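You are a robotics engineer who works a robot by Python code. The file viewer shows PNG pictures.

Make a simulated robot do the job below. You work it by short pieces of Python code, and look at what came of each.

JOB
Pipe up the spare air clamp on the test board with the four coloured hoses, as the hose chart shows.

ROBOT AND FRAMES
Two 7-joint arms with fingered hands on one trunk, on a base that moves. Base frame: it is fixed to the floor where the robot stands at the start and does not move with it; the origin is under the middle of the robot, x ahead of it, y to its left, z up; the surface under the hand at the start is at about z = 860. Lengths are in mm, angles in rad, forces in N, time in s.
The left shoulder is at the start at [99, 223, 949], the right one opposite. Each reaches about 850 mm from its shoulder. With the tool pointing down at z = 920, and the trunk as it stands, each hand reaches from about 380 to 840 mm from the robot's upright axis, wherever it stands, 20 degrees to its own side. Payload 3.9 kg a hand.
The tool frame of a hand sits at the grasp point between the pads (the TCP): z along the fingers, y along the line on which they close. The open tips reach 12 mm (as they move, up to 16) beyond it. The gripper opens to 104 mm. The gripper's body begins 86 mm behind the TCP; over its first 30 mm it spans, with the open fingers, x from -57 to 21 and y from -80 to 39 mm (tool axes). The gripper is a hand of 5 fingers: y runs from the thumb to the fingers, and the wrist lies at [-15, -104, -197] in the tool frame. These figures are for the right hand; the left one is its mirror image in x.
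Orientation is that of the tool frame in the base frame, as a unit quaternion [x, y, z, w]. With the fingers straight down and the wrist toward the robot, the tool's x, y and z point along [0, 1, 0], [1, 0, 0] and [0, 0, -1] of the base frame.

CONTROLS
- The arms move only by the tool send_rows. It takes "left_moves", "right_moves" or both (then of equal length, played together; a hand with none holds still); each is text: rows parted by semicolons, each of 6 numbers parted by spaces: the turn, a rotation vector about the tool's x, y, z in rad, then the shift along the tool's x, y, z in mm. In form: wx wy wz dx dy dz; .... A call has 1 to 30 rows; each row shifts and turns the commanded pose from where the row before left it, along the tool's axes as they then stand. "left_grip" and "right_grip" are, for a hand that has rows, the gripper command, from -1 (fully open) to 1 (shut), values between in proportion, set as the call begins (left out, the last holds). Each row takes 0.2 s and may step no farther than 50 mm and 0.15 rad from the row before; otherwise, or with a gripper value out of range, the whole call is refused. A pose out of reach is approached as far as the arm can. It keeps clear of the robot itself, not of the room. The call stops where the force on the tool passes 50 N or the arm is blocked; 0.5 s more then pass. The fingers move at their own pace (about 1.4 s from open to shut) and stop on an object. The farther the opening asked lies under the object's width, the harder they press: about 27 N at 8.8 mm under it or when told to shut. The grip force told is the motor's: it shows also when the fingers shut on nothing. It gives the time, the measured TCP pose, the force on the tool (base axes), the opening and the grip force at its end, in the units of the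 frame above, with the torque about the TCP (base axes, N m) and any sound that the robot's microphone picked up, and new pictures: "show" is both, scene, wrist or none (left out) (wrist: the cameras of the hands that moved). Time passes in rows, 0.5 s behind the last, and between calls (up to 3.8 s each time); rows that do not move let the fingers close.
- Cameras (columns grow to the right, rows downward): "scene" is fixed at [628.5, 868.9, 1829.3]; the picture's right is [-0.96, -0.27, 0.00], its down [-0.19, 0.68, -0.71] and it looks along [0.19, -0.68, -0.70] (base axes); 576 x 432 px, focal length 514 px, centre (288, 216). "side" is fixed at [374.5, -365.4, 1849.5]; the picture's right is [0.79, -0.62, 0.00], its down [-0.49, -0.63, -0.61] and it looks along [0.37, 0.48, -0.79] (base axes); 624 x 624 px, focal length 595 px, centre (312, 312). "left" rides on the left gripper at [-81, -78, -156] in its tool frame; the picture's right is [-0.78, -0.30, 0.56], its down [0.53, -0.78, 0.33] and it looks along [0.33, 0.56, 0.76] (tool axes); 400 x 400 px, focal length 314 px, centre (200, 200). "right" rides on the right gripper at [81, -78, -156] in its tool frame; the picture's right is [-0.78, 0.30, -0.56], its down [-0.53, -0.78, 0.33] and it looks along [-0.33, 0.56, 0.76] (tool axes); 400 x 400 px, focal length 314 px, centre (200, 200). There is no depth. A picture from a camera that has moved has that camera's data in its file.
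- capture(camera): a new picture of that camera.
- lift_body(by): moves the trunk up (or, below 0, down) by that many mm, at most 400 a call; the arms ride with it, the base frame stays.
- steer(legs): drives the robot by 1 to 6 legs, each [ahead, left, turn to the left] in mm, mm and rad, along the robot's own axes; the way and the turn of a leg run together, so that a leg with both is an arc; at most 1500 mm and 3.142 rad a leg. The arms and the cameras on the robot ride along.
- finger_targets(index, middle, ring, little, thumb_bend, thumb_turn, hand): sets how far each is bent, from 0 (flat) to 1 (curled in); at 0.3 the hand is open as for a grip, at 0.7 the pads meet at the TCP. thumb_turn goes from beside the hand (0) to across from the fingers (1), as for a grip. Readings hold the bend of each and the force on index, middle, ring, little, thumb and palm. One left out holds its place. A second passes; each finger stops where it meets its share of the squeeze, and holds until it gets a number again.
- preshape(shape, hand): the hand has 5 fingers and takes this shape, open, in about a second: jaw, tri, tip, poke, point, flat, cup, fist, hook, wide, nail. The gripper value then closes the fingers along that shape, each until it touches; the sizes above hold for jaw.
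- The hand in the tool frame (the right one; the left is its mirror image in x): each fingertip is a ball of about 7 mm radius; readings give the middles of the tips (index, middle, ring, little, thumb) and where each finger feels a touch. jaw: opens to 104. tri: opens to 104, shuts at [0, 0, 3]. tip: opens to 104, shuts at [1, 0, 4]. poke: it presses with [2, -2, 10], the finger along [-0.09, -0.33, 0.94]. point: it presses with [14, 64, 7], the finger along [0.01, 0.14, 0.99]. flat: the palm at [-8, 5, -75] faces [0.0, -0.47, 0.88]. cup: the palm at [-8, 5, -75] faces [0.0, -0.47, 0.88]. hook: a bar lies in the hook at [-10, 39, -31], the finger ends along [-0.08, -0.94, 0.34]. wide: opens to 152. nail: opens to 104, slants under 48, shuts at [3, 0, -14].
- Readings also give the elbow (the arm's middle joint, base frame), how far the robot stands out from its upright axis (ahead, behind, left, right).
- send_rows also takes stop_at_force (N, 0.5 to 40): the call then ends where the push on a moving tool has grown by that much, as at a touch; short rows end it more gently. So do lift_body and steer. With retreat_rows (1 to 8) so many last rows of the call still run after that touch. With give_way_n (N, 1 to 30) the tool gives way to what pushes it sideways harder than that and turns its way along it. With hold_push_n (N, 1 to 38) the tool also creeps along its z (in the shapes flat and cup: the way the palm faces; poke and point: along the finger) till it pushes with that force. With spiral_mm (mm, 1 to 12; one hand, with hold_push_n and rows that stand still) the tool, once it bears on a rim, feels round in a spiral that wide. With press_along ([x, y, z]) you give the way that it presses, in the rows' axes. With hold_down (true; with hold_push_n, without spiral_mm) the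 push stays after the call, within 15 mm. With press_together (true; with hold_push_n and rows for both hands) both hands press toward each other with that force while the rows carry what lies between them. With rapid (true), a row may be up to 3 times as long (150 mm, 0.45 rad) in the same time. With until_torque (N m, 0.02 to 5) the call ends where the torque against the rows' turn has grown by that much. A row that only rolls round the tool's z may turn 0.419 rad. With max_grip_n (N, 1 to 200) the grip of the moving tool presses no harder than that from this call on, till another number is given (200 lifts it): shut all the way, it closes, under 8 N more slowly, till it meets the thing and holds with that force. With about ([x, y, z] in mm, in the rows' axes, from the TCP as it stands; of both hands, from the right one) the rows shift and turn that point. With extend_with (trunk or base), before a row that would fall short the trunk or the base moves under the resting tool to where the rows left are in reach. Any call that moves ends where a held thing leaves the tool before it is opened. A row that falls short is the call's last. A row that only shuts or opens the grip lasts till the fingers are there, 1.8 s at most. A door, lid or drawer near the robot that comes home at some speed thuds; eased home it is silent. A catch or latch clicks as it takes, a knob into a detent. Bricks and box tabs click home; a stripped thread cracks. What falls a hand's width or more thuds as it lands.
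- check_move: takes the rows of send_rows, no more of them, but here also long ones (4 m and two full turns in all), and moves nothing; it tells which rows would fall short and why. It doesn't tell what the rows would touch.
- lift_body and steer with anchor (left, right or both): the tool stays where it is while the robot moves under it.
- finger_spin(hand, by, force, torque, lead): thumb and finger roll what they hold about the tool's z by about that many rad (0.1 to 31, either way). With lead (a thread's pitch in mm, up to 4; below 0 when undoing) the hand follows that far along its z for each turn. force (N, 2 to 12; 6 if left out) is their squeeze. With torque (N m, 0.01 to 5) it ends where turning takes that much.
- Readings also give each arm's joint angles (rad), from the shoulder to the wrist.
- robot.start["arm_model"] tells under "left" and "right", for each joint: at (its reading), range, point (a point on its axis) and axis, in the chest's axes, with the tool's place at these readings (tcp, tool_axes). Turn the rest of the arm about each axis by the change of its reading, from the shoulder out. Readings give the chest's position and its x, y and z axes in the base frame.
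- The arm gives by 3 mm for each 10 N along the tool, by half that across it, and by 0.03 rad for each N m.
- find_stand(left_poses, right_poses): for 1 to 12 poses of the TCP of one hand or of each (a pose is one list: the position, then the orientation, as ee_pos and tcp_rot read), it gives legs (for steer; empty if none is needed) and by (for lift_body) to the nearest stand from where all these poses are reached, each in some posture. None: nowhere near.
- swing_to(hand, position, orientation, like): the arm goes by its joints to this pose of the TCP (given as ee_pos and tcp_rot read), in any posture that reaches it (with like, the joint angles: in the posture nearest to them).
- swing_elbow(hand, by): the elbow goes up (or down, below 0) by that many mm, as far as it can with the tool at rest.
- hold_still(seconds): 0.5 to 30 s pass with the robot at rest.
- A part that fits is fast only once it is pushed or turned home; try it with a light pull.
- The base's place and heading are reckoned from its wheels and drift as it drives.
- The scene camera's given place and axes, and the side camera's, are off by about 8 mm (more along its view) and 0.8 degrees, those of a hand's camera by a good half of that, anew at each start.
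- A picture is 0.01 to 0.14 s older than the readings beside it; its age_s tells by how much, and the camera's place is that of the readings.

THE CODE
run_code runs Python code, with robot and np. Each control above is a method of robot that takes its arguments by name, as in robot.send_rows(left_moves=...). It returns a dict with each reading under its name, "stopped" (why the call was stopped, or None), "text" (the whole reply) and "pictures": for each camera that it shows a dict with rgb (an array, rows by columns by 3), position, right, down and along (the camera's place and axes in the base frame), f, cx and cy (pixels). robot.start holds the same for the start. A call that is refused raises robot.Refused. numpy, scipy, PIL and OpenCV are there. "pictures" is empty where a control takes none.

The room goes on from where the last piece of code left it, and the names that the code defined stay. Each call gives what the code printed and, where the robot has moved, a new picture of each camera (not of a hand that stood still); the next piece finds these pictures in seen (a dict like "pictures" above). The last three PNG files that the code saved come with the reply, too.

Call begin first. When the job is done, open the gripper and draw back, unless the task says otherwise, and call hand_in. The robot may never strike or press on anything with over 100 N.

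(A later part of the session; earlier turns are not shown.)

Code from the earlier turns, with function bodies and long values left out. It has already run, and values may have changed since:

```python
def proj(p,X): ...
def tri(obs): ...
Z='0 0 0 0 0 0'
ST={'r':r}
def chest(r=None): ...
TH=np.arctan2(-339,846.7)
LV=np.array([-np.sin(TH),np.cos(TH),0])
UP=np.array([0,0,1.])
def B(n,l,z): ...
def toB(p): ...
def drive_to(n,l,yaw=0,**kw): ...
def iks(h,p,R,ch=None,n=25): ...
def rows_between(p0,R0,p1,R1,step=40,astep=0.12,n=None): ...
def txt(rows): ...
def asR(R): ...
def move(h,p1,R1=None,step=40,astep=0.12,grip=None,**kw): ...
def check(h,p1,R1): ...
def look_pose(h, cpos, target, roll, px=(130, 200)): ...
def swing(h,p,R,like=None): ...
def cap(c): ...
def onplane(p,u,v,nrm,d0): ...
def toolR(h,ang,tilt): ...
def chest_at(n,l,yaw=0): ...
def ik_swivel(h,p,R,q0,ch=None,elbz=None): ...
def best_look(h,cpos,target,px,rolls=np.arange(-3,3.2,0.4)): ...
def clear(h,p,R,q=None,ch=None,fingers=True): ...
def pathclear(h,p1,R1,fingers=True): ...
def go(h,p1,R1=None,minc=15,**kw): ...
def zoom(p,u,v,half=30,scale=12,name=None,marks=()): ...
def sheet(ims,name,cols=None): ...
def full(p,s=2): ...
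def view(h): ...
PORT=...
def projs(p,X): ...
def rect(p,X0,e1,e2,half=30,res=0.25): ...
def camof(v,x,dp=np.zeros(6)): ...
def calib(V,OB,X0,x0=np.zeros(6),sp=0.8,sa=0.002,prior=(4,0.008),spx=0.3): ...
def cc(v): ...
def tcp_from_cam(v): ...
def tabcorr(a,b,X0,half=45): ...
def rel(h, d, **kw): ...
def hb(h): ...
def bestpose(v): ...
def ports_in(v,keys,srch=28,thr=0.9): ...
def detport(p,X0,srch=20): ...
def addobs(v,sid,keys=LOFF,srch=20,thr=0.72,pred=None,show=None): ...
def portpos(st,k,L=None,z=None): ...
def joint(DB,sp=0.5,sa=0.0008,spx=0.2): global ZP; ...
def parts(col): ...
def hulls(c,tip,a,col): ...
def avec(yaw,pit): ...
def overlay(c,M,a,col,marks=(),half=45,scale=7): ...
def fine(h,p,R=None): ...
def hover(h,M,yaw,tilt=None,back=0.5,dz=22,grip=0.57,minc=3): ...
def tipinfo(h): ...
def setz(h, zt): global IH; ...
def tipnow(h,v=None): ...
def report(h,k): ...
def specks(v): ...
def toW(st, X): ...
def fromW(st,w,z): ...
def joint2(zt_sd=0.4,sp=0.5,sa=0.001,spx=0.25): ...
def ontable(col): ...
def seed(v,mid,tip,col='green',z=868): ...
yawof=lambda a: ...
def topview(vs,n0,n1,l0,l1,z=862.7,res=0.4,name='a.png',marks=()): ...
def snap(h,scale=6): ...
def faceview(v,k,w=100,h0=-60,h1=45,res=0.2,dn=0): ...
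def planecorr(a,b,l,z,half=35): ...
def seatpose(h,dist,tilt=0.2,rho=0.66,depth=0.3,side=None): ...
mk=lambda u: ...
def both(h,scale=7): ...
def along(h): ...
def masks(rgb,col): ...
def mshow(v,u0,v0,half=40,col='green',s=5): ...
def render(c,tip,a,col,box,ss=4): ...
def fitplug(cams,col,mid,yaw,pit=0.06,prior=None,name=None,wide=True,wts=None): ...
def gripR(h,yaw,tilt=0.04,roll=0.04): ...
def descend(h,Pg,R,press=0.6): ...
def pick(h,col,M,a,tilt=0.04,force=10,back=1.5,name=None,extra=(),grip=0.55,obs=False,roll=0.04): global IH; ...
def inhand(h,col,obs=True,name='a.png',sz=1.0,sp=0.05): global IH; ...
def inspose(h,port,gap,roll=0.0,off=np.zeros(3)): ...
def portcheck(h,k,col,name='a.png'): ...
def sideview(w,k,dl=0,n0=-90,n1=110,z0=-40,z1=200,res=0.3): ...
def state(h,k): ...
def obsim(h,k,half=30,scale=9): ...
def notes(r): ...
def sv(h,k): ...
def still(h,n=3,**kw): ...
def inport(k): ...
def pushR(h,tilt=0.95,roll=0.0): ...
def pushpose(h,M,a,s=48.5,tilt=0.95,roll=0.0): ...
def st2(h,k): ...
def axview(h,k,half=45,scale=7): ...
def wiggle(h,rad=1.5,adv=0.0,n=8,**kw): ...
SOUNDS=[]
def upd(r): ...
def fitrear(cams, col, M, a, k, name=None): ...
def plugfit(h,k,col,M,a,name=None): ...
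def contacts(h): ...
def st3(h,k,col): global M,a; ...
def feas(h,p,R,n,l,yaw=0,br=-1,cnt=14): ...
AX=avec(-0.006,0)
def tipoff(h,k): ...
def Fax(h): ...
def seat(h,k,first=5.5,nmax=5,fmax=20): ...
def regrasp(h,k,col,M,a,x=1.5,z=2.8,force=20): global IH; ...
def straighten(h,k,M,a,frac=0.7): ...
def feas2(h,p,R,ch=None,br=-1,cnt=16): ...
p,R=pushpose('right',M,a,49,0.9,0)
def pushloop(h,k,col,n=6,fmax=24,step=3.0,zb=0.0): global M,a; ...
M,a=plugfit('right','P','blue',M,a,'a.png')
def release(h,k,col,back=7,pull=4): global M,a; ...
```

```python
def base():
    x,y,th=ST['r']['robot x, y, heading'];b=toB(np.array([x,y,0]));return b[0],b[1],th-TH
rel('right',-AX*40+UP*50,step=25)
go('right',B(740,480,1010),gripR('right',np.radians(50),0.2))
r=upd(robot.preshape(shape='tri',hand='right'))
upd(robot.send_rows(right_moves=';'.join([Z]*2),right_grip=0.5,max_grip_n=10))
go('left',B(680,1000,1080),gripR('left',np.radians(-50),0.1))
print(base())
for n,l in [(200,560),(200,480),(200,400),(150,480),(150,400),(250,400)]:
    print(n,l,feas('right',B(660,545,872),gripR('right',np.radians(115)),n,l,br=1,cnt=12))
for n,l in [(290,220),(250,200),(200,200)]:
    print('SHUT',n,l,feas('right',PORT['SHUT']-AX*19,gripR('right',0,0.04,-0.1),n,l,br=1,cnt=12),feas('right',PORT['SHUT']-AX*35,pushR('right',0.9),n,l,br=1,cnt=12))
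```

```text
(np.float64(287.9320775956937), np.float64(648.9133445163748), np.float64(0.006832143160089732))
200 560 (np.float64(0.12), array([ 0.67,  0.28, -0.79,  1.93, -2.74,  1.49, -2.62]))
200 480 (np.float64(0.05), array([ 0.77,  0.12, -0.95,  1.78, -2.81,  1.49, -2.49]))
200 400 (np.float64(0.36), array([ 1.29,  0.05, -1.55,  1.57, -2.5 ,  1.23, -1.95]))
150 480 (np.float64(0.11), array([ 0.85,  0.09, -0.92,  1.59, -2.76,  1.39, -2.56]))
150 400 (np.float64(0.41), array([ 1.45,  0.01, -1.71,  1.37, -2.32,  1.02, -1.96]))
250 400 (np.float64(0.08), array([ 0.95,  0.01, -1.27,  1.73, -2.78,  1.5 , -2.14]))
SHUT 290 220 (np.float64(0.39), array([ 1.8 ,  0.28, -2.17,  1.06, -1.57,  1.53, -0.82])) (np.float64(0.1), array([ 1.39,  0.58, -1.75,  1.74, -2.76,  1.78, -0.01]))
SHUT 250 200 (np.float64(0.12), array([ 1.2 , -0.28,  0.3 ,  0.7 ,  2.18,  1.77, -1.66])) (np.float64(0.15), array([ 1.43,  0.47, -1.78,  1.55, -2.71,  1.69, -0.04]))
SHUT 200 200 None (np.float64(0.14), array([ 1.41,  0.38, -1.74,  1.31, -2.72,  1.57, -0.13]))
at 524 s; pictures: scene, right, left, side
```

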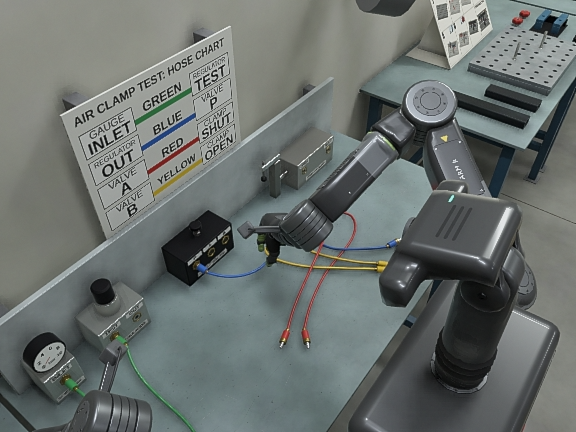

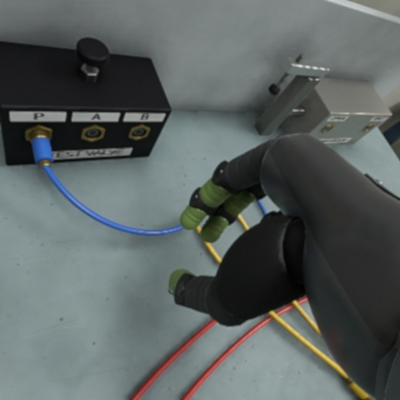

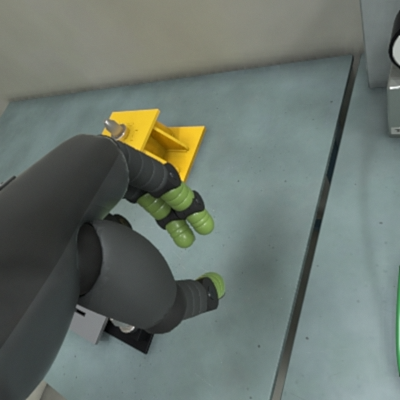

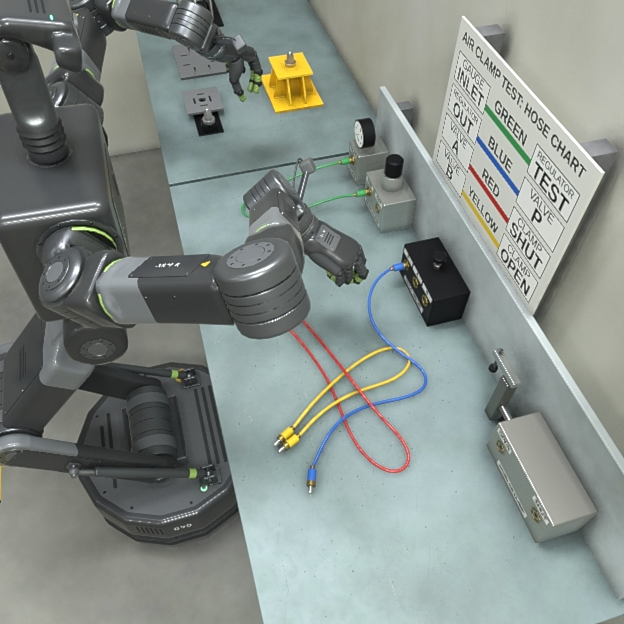

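```python
r=drive_to(170,400); print(r['stopped'],base())
go('right',B(650,400,1000),gripR('right',np.radians(90)))
go('right',B(655,535,940),gripR('right',np.radians(115)),grip=0.55); print(ST['r']['right_joint angles'])
v0=view('right')
topview([v0],560,740,460,640,z=868,res=0.25,name='a.png')
```

```text
None (np.float64(169.61367015602954), np.float64(400.43299426520986), np.float64(-0.003167856839910277))
[1.883, 0.014, -2.014, 1.588, -2.035, 0.857, -1.693]
at 529 s; pictures: scene, right, left, side, a.png
```

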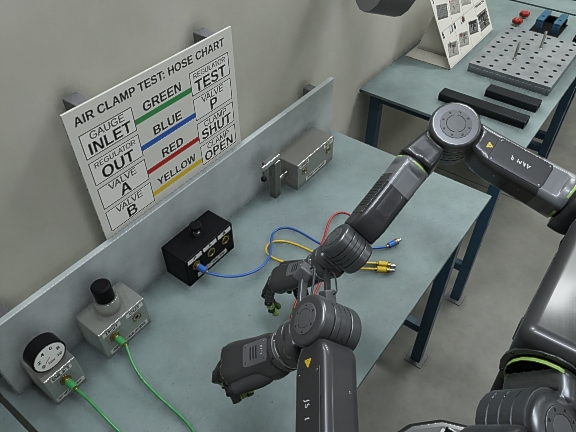

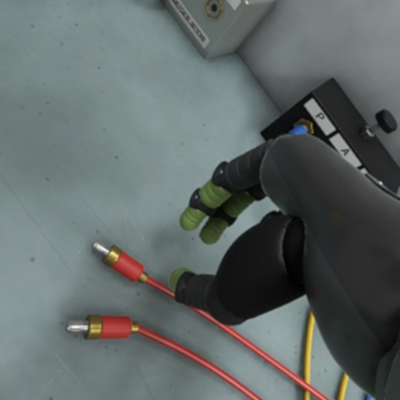

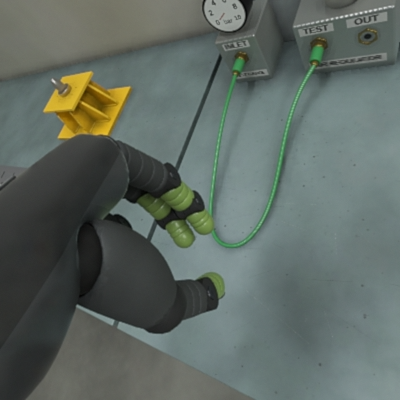

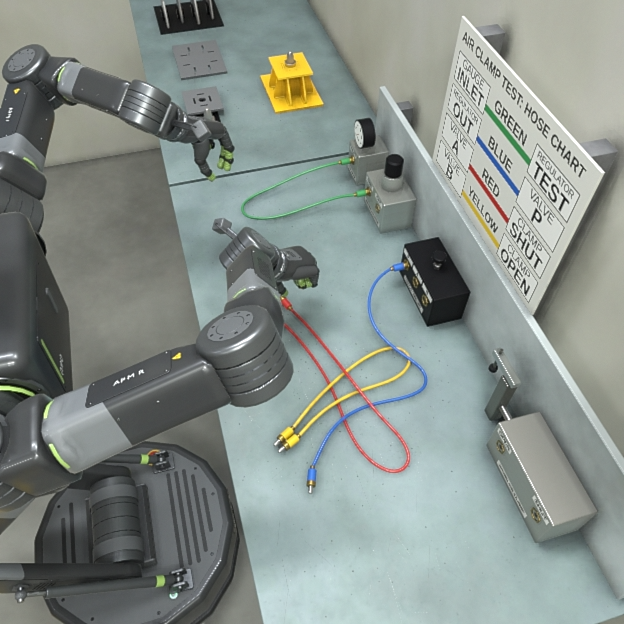

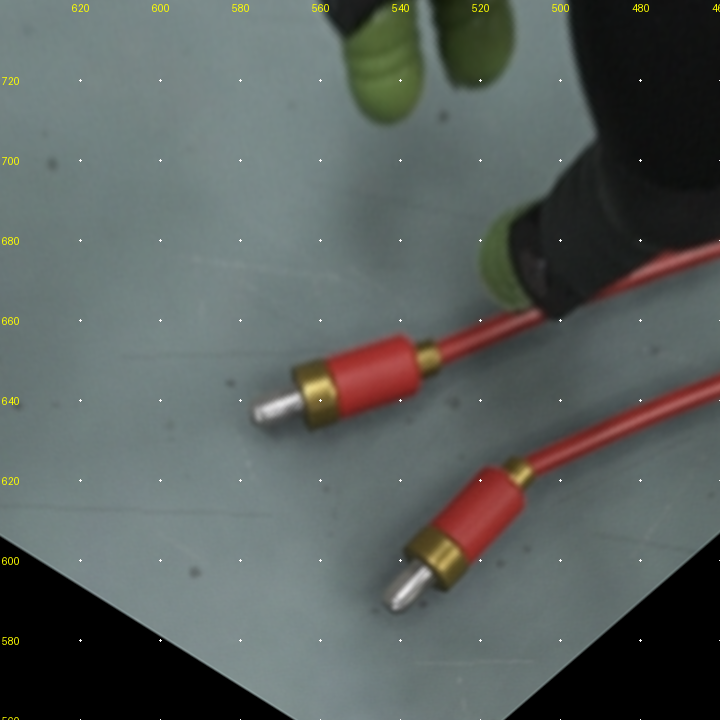

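```python
Mr1,ar1=fitplug([cc(v0)],'red',B(645,549,868),np.radians(108),prior=ontable('red'))
Mr2,ar2=fitplug([cc(v0)],'red',B(610,523,868),np.radians(135),prior=ontable('red'))
Mr1,ar1=pick('right','red',Mr1,ar1,back=2.8,name='a.png',grip=0.56,roll=0.06)
```

```text
fit mid [645.13 549.99 868.06] yaw 109.0 pitch 2.4 tip [635.37 578.33 869.29] cost 100
fit mid [608.72 523.02 868.12] yaw 134.9 pitch 1.7 tip [587.54 544.25 868.99] cost 123
fit mid [644.9  551.18 867.99] yaw 109.0 pitch 3.3 tip [635.13 579.49 869.73] cost 162
STOPPED stopped in row 6 (right hand): the force on the tool changed by as much as was asked; the commanded pose now lies on the row's line, as far along as the tool got
down at [645.5  549.39 872.78] want [645.81 548.53 867.99]
right B [646.52 549.91 872.5 ] F [-0.46 -0.19  2.5 ] w 20.5 gf 0.0 ff [0.0, 0.1, 0.0, 0.1, 2.7, 0.0] []
[None, None, None, None, [3.6, -22.0, 13.2]]
t 535.8 w 11.5 gf 10.6 ff [4.3 4.1 8.6] tips [  9.5  11.3   3.7  -8.1  13.3   3.9   0.  -12.7   3. ] touch [[10.9, 7.6, 4.2], [-8.7, 8.7, 3.7], [0.1, -7.0, 3.1]]
fit mid [646.71 550.98 867.98] yaw 110.6 pitch 2.1 tip [636.16 579.04 869.1 ] cost 238
in tool [1.41 1.13 5.26] [99.96 -2.92 -0.04]
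at 536 s; pictures: scene, right, side, a.png
```

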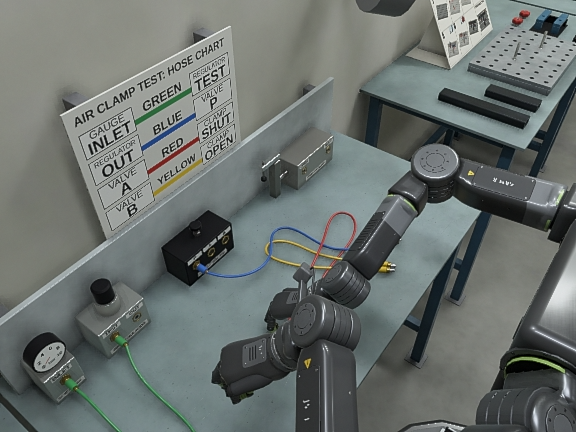

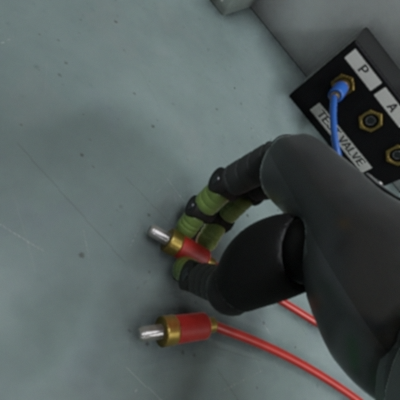

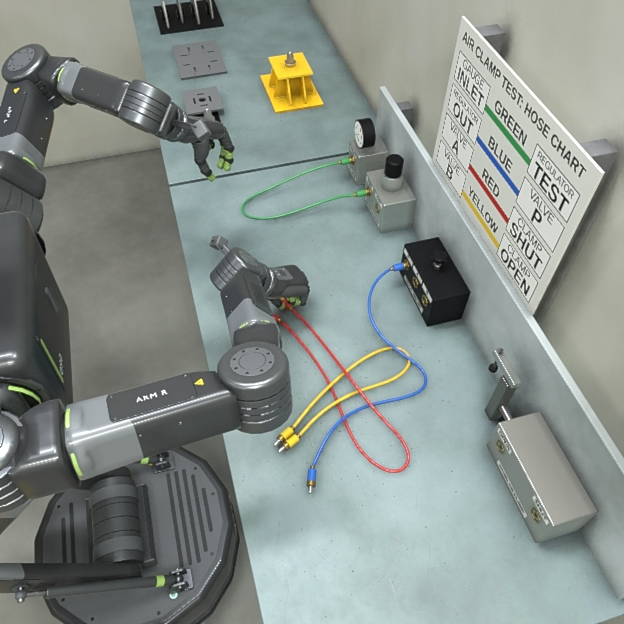

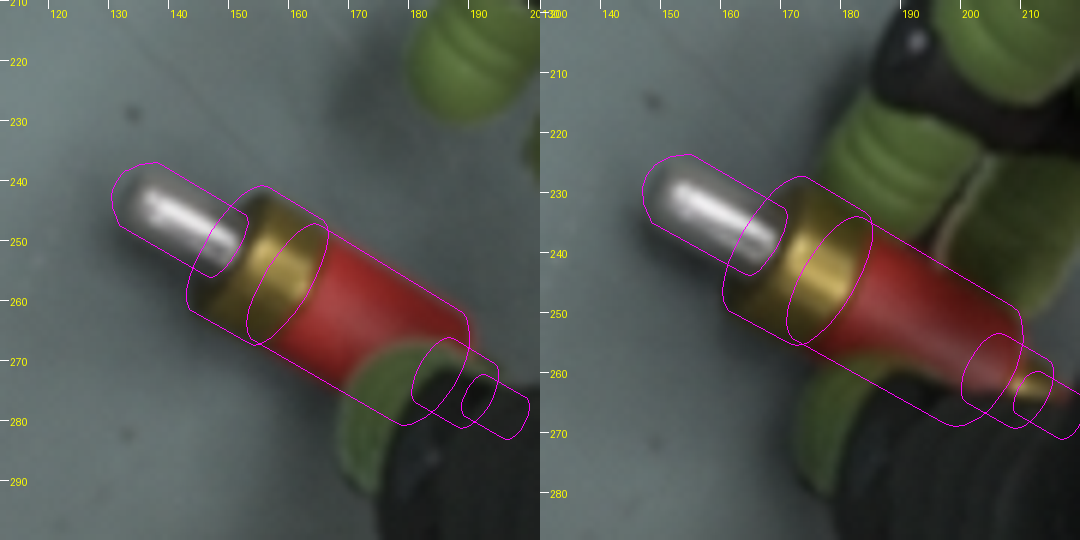

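```python
rel('right',UP*24,step=12)
for n,l,z,y in [(700,510,940,95),(760,420,980,70),(790,290,1000,45)]:
    r=go('right',B(n,l,z),gripR('right',np.radians(y)),minc=5,step=35,astep=0.12); tipinfo('right')
    if r['stopped']: break
hb('right');print(ST['r']['right_joint angles'])
```

```text
t 537.6 w 10.2 gf 10.0 ff [4.4 4.1 8.9] tips [  9.5  11.3   3.7  -8.1  13.3   3.9   0.2 -12.4   2.9] touch [[10.2, 7.3, 4.9], [-7.6, 7.6, 4.3], [0.2, -6.4, 3.5]]
t 539.0 w 10.2 gf 10.1 ff [4.5 4.2 8.8] tips [  9.5  11.3   3.7  -9.3  13.4   4.7   0.2 -12.4   2.9] touch [[10.3, 7.9, 5.0], [-8.9, 8.0, 5.1], [1.6, -6.3, 4.1]]
t 540.9 w 10.2 gf 9.8 ff [4.  4.4 8.6] tips [  9.5  11.3   3.7  -9.3  13.4   4.7   0.2 -12.4   2.9] touch [[9.9, 8.2, 5.0], [-9.5, 8.8, 5.9], [0.1, -7.2, 3.7]]
right B [787.46 290.72 999.7 ] F [-0.15 -0.17 -0.1 ] w 10.2 gf 9.8 ff [4.0, 4.4, 0.0, 0.1, 8.6, 0.0] []
[1.782, 0.262, -1.785, 1.285, -2.046, 1.573, -1.316]
at 541 s; pictures: scene, right, side
```

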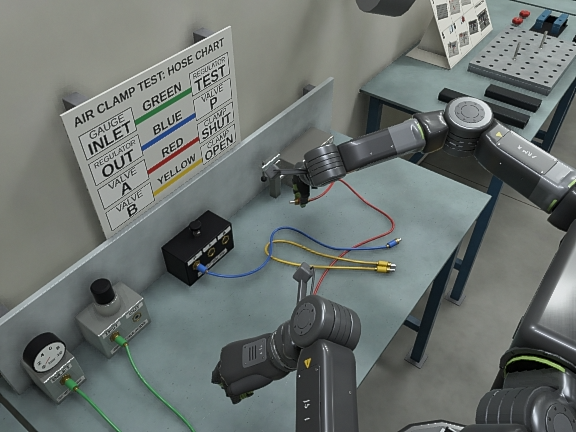

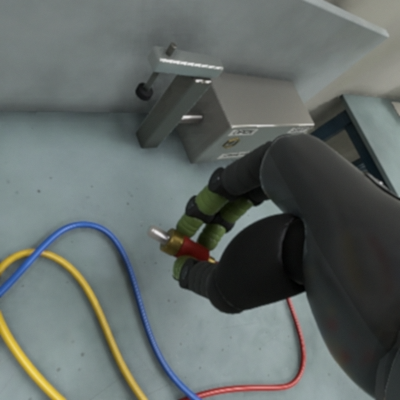

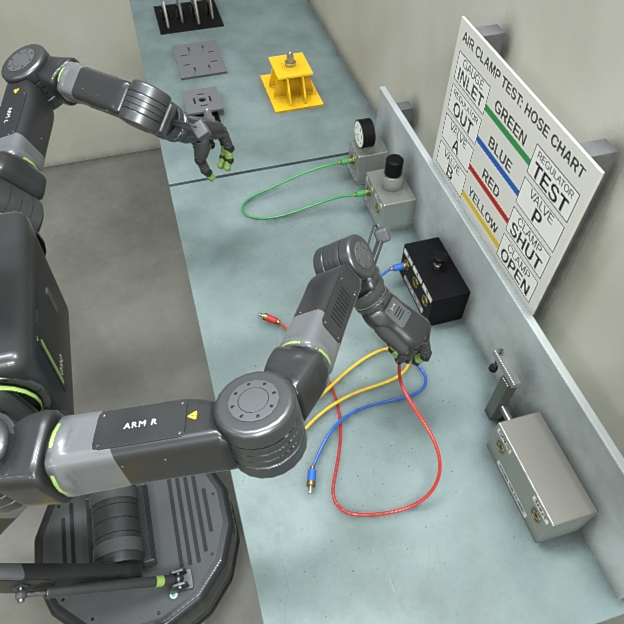

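```python
go('right',B(790,150,975),gripR('right',np.radians(25)),minc=5,step=35); tipinfo('right')
r=drive_to(285,225,anchor='right'); print(r['stopped'],base()); tipinfo('right'); hb('right')
go('right',B(790,0,925),gripR('right',np.radians(5),0.1),minc=5,step=35); tipinfo('right')
print(ST['r']['right_joint angles'])
vr=view('right');o=ports_in(vr,['OPEN','SHUT'],20,0.3)
```

```text
t 542.9 w 9.9 gf 9.8 ff [3.8 4.6 8.7] tips [  9.5  11.3   3.7  -9.3  13.4   4.7   0.2 -12.4   2.9] touch [[9.7, 7.6, 4.9], [-9.3, 7.8, 5.2], [0.8, -7.3, 3.5]]
None (np.float64(285.1534905900016), np.float64(228.88813163713377), np.float64(0.0018321431600897276))
t 548.1 w 12.6 gf 9.5 ff [3.4 5.3 8.8] tips [  9.5  11.3   3.7  -8.4  13.1   2.9   0.  -12.3   2.6] touch [[10.0, 8.8, 4.9], [-9.1, 7.8, 4.4], [1.3, -7.8, 3.1]]
right B [790.21 150.39 978.4 ] F [ 0.2  -0.24 -0.2 ] w 12.6 gf 9.5 ff [3.4, 5.3, 0.0, 0.0, 8.8, 0.0] []
t 549.5 w 12.6 gf 10.0 ff [3.3 5.5 8.9] tips [  9.5  11.3   3.7  -8.4  13.1   2.9   0.  -12.3   2.6] touch [[9.8, 7.1, 5.2], [-9.5, 8.6, 4.0], [1.3, -7.2, 2.8]]
[1.78, 0.494, -2.016, 1.656, -1.857, 1.752, -0.48]
SHUT [903.42  -5.52 914.9 ] 0.685
at 549 s; pictures: scene, right, left, side
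```

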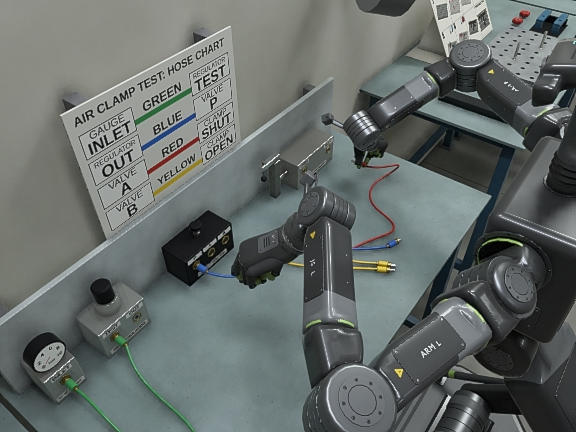

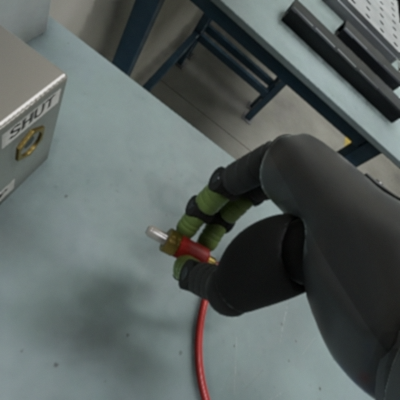

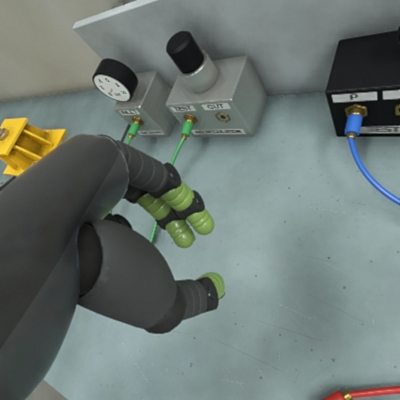

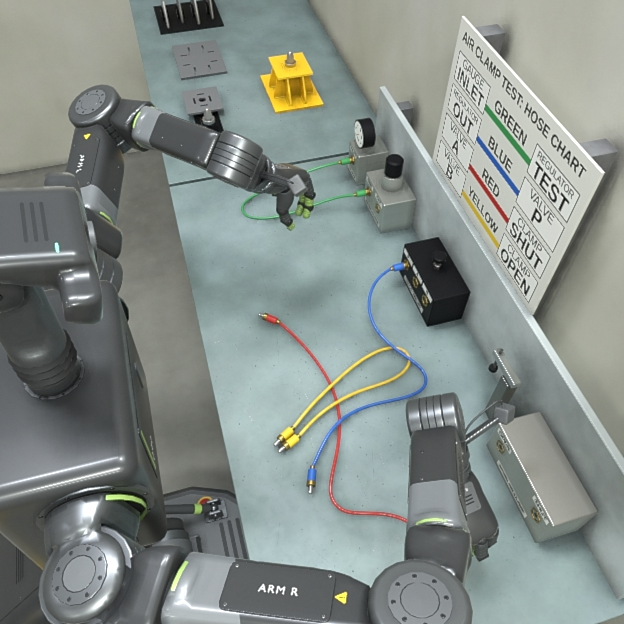

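```python
VS=[vr]
PORT['SHUT']=o['SHUT'][0];PORT['OPEN']=PORT['SHUT']+LV*120
for (n,l,z,y,t) in [(770,60,940,25,0.5),(770,-10,940,20,0.6)]:
    R=gripR('right',np.radians(y),t,0)
    go('right',B(n,l,z),R,minc=5,astep=0.14)
    v=view('right');VS.append(v);print('cam',toB(v['position']),[proj(cc(v),PORT[k]).round() for k in ('OPEN','SHUT')]);ports_in(v,['OPEN','SHUT'],8,0.3)
tipinfo('right')
for k in ('OPEN','SHUT'):
    ob=[]
    for v in VS:
        c=cc(v);d=detport(c,PORT[k],6)
        if d and d[1]>0.5: ob.append((c,*d[0]))
    if len(ob)>1: X,e=tri(ob);print(k,len(ob),toB(X),e)
sheet([faceview(v,'SHUT',w=40,h0=-25,h1=30,res=0.15) for v in VS]+[faceview(VS[1],'OPEN',w=40,h0=-25,h1=30,res=0.15)],'a.png',cols=2)
po,Ro=look_pose('left',B(770,420,1035),B(880,20,900),-2.8,(310,150))
print(toB(po),pathclear('left',po,Ro),feas2('left',po,Ro,cnt=8))
```

```text
cam [ 736.82  129.34 1115.8 ] [array([  7., 194.]), array([133., 120.])]
SHUT [905.61  -4.92 914.9 ] 0.982
cam [ 722.67   56.24 1114.5 ] [array([-86., 293.]), array([ 64., 179.])]
SHUT [904.6   -5.69 914.9 ] 0.989
t 552.2 w 12.3 gf 9.8 ff [3.2 5.2 8.6] tips [  9.5  11.3   3.7  -8.4  13.1   2.9   0.  -12.3   2.6] touch [[10.2, 6.5, 4.3], [-8.8, 7.2, 3.9], [0.0, -6.6, 1.9]]
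SHUT 3 [903.42  -4.54 916.48] [0.5, 1.1, 0.7]
[ 740.88  230.84 1016.23] (81, 'h2', 'table') (0.09, array([ 0.41, -0.31,  0.19,  1.97,  0.88, -1.92,  2.41]), array([436., 354., 896.]))
at 552 s; pictures: scene, right, side, a.png
```

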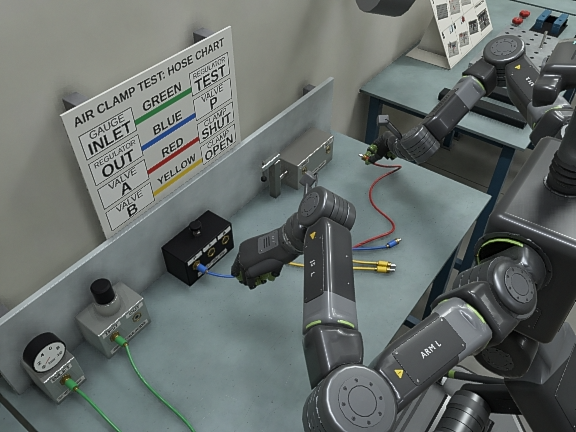

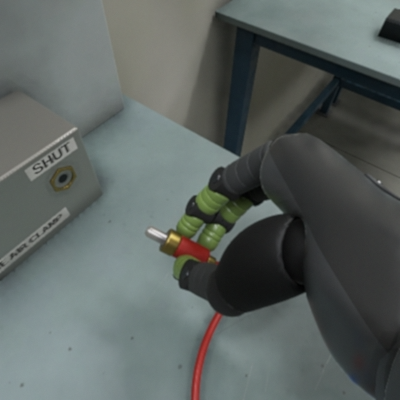

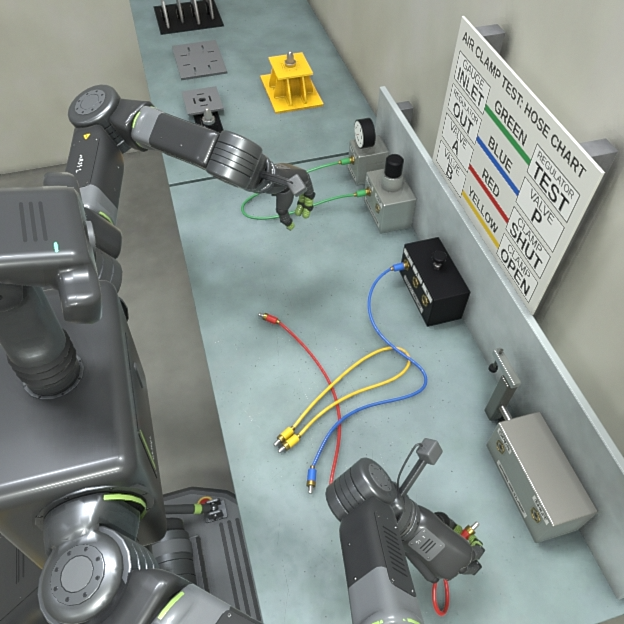

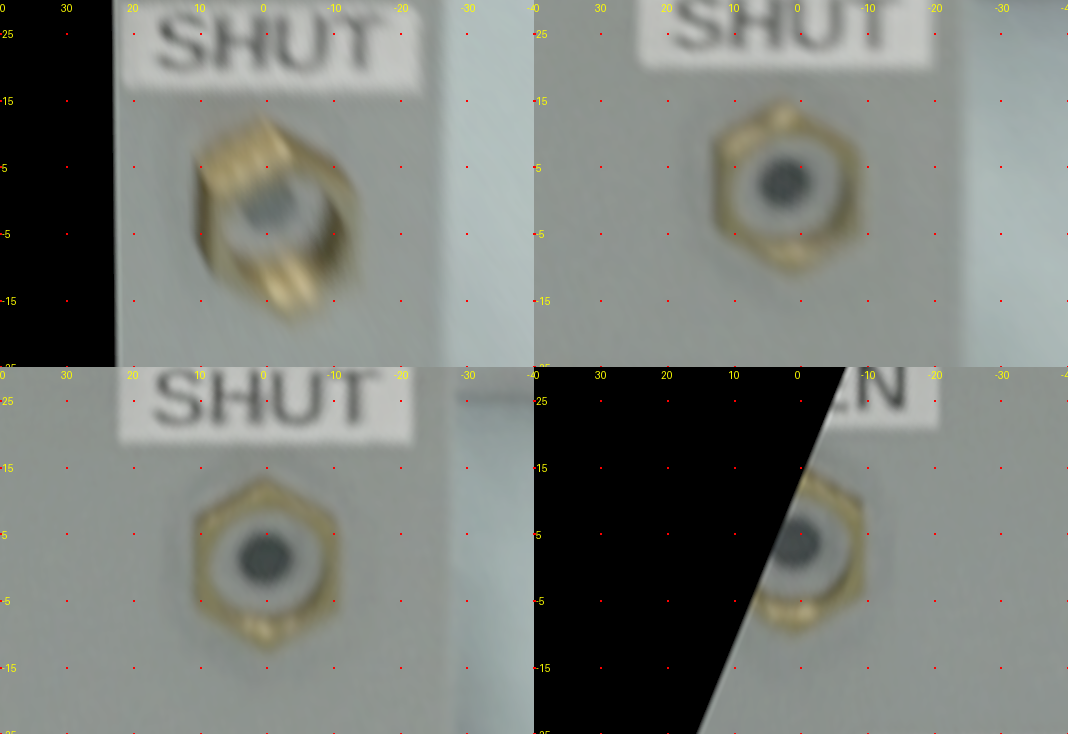

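```python
PORT['SHUT']=B(904.7,-5.3,915.0);PORT['OPEN']=B(905.4,114.5,915.0);AX=avec(-0.005,0)
po,Ro=look_pose('left',B(770,510,1040),B(880,20,900),-2.8,(310,150))
go('left',po,Ro,astep=0.14); print('elbow',toB(np.array(ST['r']['left_elbow'])),ST['r']['left_joint angles'])
IH=(np.array([1.4,0.5,4.2]),np.array([1,-0.03,0.0])/np.linalg.norm([1,-0.03,0]))
p,R=inspose('right',PORT['SHUT'],22,-0.1)
go('right',p,R,minc=2,step=25,astep=0.14); tipinfo('right')
v,M_,a_=inhand('right','red',obs=True,name='a.png')
print(ST['r']['right_joint angles'])
```

```text
elbow [ 459.17  736.43 1141.8 ] [1.421, 1.138, -1.662, 1.957, 2.644, -0.536, 1.965]
t 557.8 w 10.9 gf 10.4 ff [3.1 5.1 8.1] tips [  7.8  12.1   4.2  -8.4  13.1   2.9   0.2 -12.3   1.9] touch [[9.3, 7.1, 4.6], [-9.2, 7.7, 4.4], [0.0, -7.7, 3.7]]
fit mid [852.87  -4.98 911.89] yaw 3.2 pitch -4.1 tip [882.75  -3.29 909.76] cost 455
in tool [1.49 1.04 4.83] [99.36 -8.15  7.8 ]
[1.744, 0.396, -1.977, 1.218, -1.698, 1.688, -0.749]
at 558 s; pictures: scene, right, left, side, a.png
```

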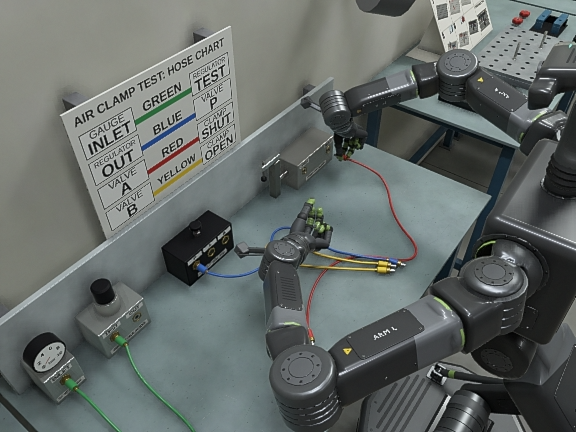

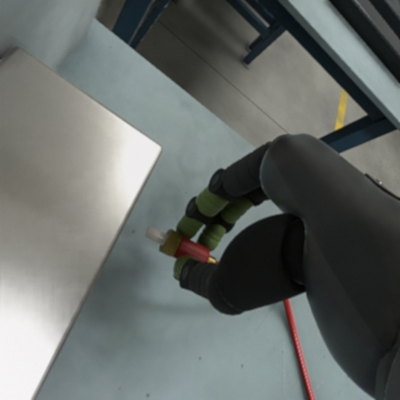

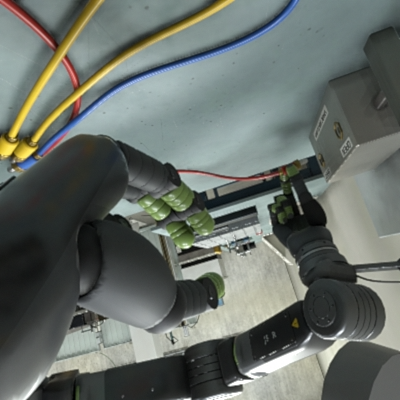

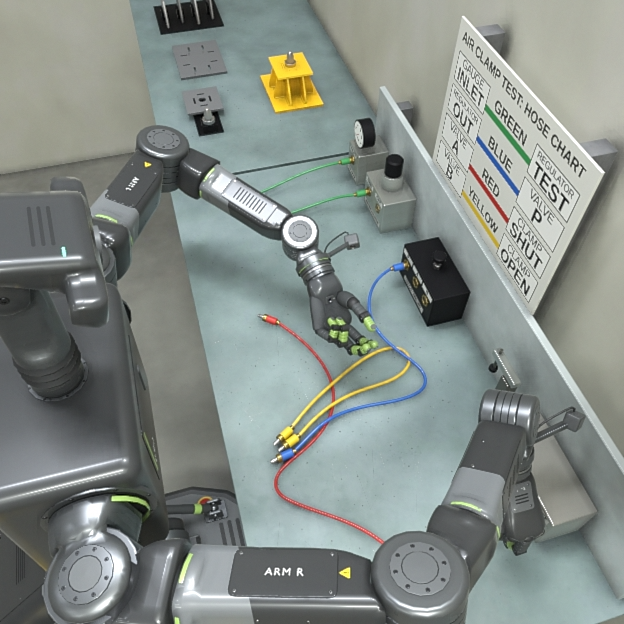

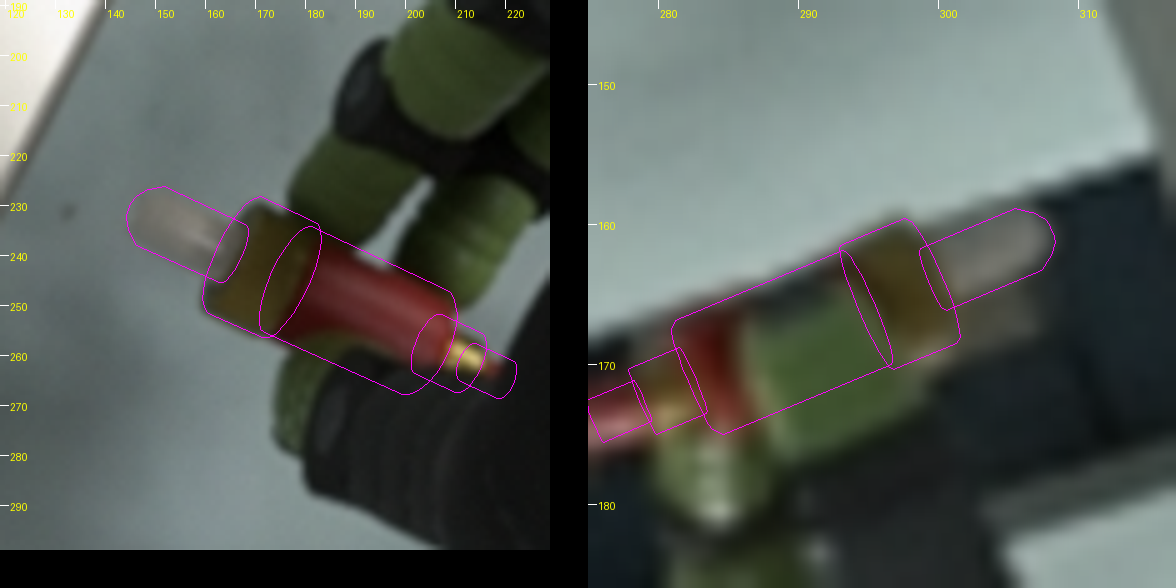

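```python
p,R=inspose('right',PORT['SHUT'],7,-0.1)
fine('right',p,R); fine('right',p)
v,M_,a_=inhand('right','red',obs=True,name='b.png')
portcheck('right','SHUT','red'); tipinfo('right')
```

```text
fit mid [866.82  -6.07 914.86] yaw -1.9 pitch -3.3 tip [896.76  -7.06 913.12] cost 406
in tool [1.42 1.17 5.3 ] [99.03 -5.31 12.88]
tip-port [-7.94 -1.76 -1.88] axis [57.17 -1.9  -3.33]
t 561.1 w 10.9 gf 10.0 ff [3.5 4.6 8.1] tips [  7.8  12.1   4.2  -8.4  13.1   2.9   0.2 -12.3   1.9] touch [[9.5, 7.1, 5.2], [-8.8, 8.1, 4.5], [-0.6, -7.5, 4.5]]
at 561 s; pictures: scene, right, side, b.png, a.png
```

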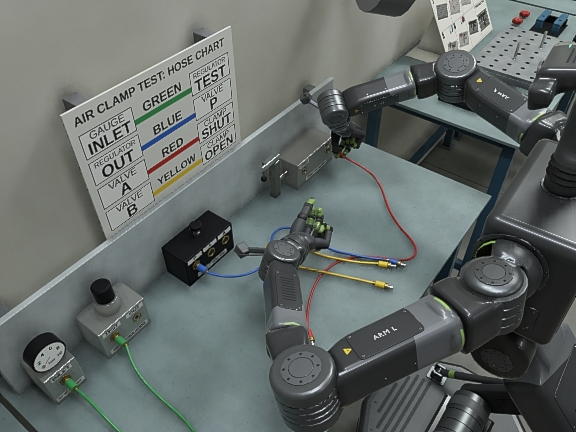

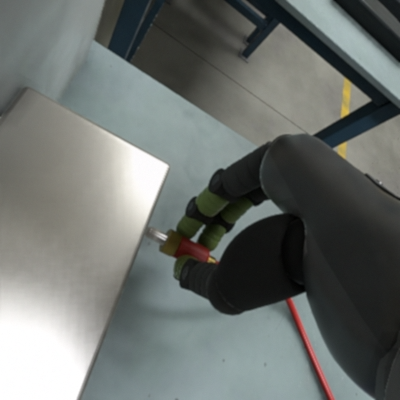

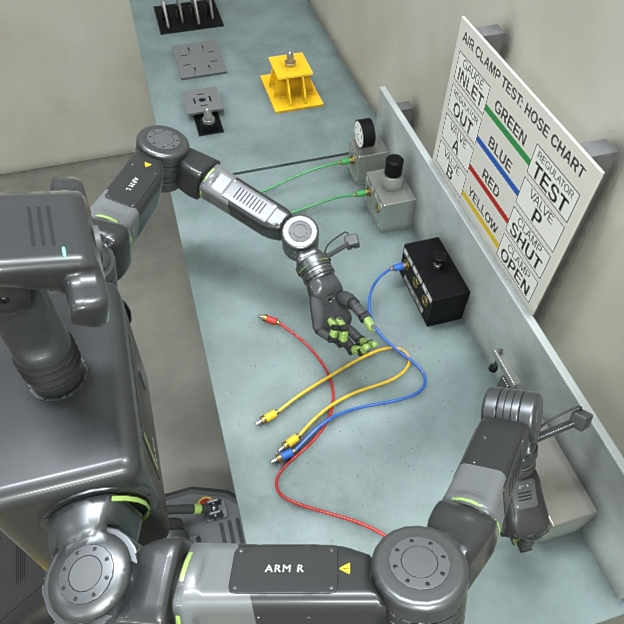

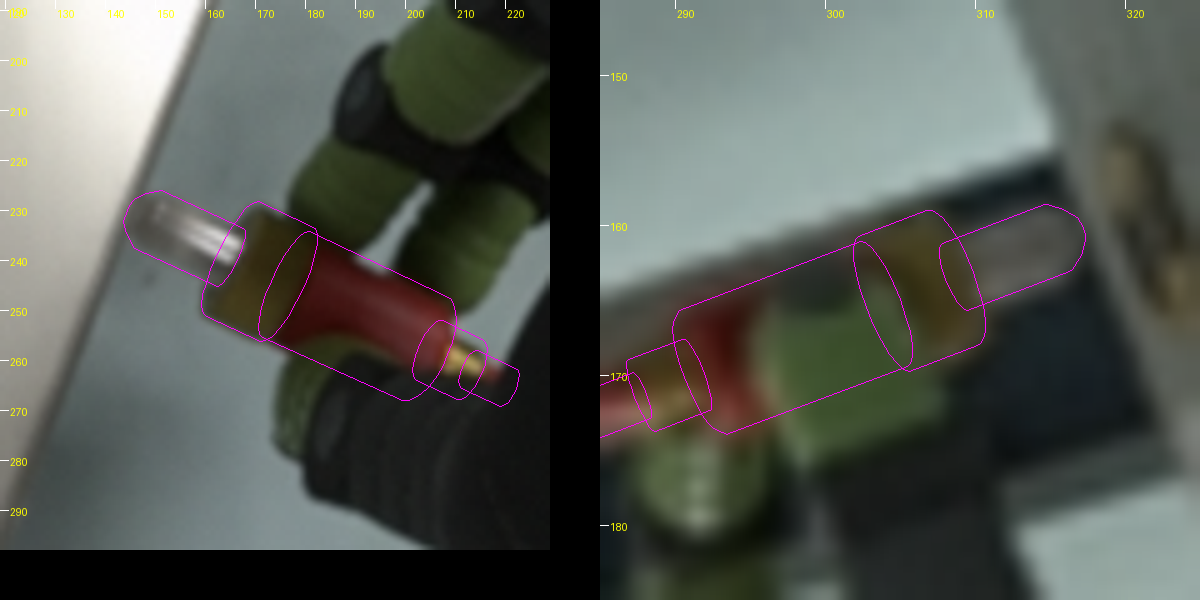

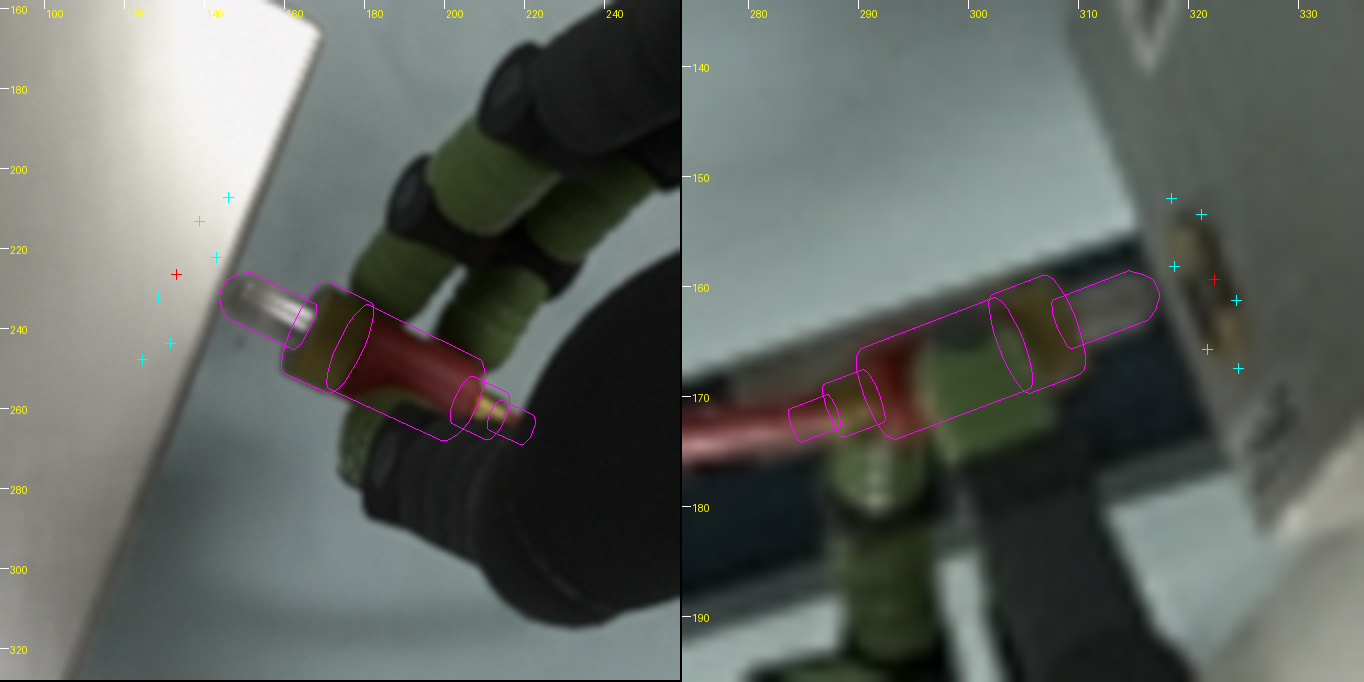

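```python
aa=np.array([99.2,-6.5,10.5]);IH=(np.array([1.45,1.0,4.9]),aa/np.linalg.norm(aa))
p,R=inspose('right',PORT['SHUT'],5,-0.1)
fine('right',p,R); print(tipoff('right','SHUT'))
r=rel('right',AX*12,step=0.75,stop_at_force=3.5)
state('right','SHUT')
portcheck('right','SHUT','red')
```

```text
[-4.87  0.42 -0.28]
STOPPED stopped in row 16 (right hand): the force on the tool changed by as much as was asked; the commanded pose now lies on the row's line, as far along as the tool got
tip-port [ 4.35 -0.84 -0.78] F [-2.6   0.57 -0.2 ] []
t 565.6 w 11.2 gf 10.3 ff [3.2 5.  8.2] tips [  9.1  12.    4.4  -8.5  11.2   2.8  -0.3 -12.1   1.8] touch [[9.8, 7.2, 4.9], [-10.0, 7.7, 4.5], [-0.5, -6.9, 3.3]]
tip-port [ 4.64 -0.68 -0.91] axis [57.3  -0.03  0.23]
at 566 s; pictures: scene, right, side, a.png
```

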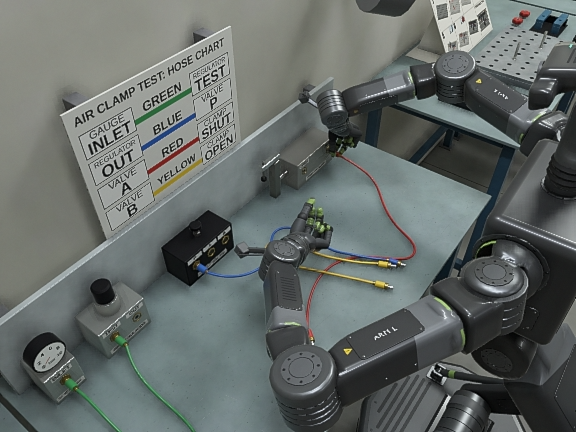

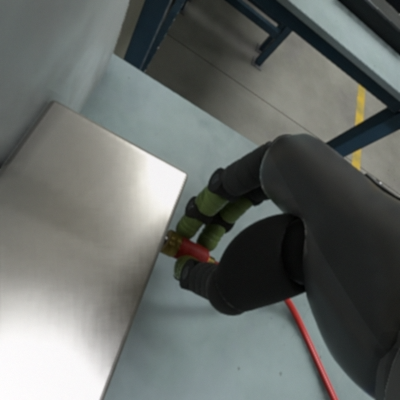

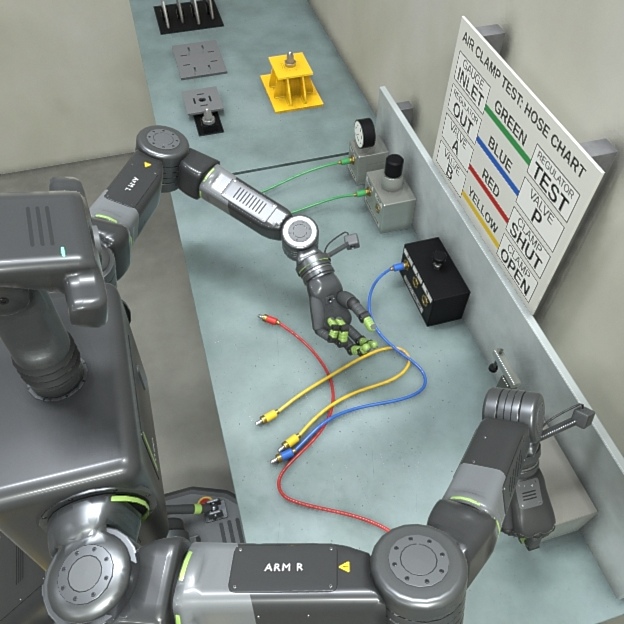

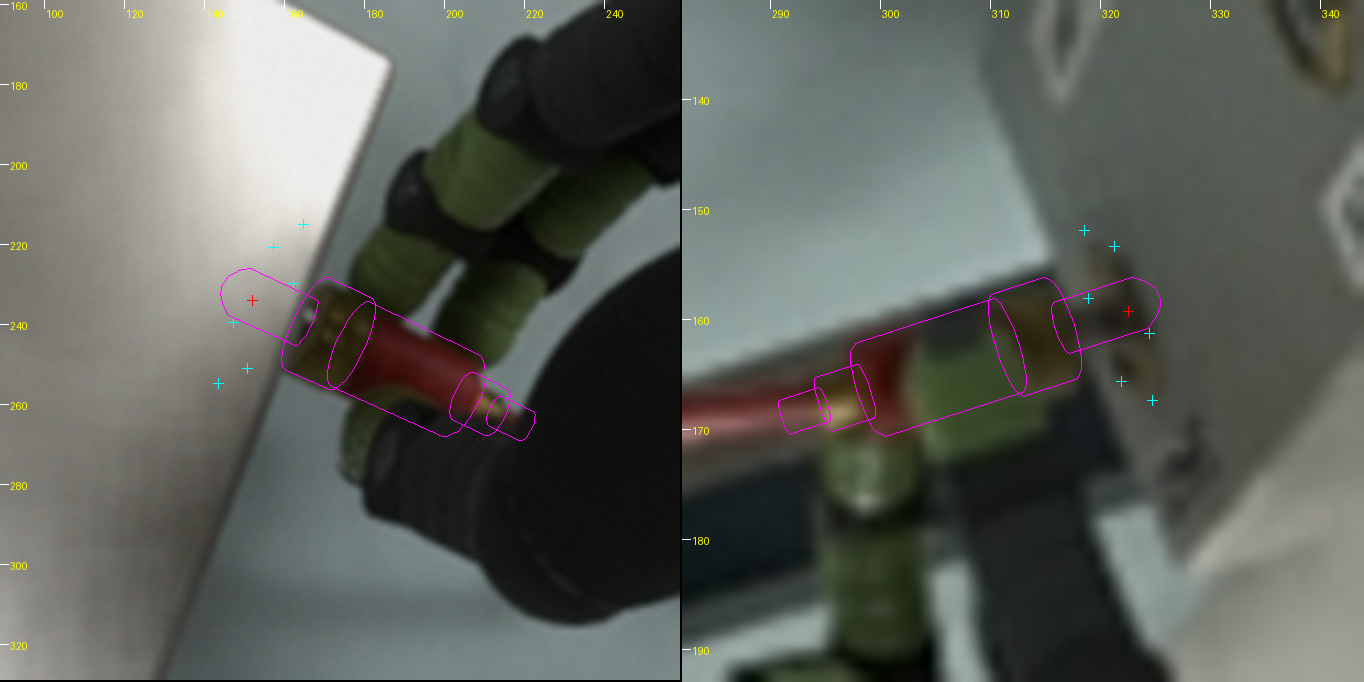

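```python
rel('right',LV*0.6+UP*0.6)
r=rel('right',AX*7,step=0.75,stop_at_force=6)
state('right','SHUT')
if tipoff('right','SHUT')[0]<10 and Fax('right')<8:
    r=rel('right',AX*3,step=0.75,stop_at_force=4); state('right','SHUT')
portcheck('right','SHUT','red')
```

```text
tip-port [ 8.49 -0.33 -0.53] F [-5.89 -0.63  1.  ] []
t 568.3 w 11.5 gf 10.0 ff [4.5 4.7 8.8] tips [  8.8  11.7   4.   -8.5  11.2   2.8  -1.3 -12.1   1.7] touch [[9.4, 6.3, 4.4], [-9.6, 7.2, 4.0], [0.5, -6.3, 4.1]]
tip-port [13.02 -0.33  2.16] F [-5.18  0.3   4.  ] []
t 569.6 w 11.3 gf 5.4 ff [3.1 3.8 7.3] tips [  8.4  11.5   2.5  -8.9  11.4   3.2  -0.3 -11.2   1.8] touch [[7.5, 7.0, 6.5], [-9.8, 7.6, 5.4], [0.0, -6.1, 6.1]]
tip-port [13.   -0.06  2.2 ] axis [57.3   0.03  0.11]
at 570 s; pictures: scene, right, side, a.png
```

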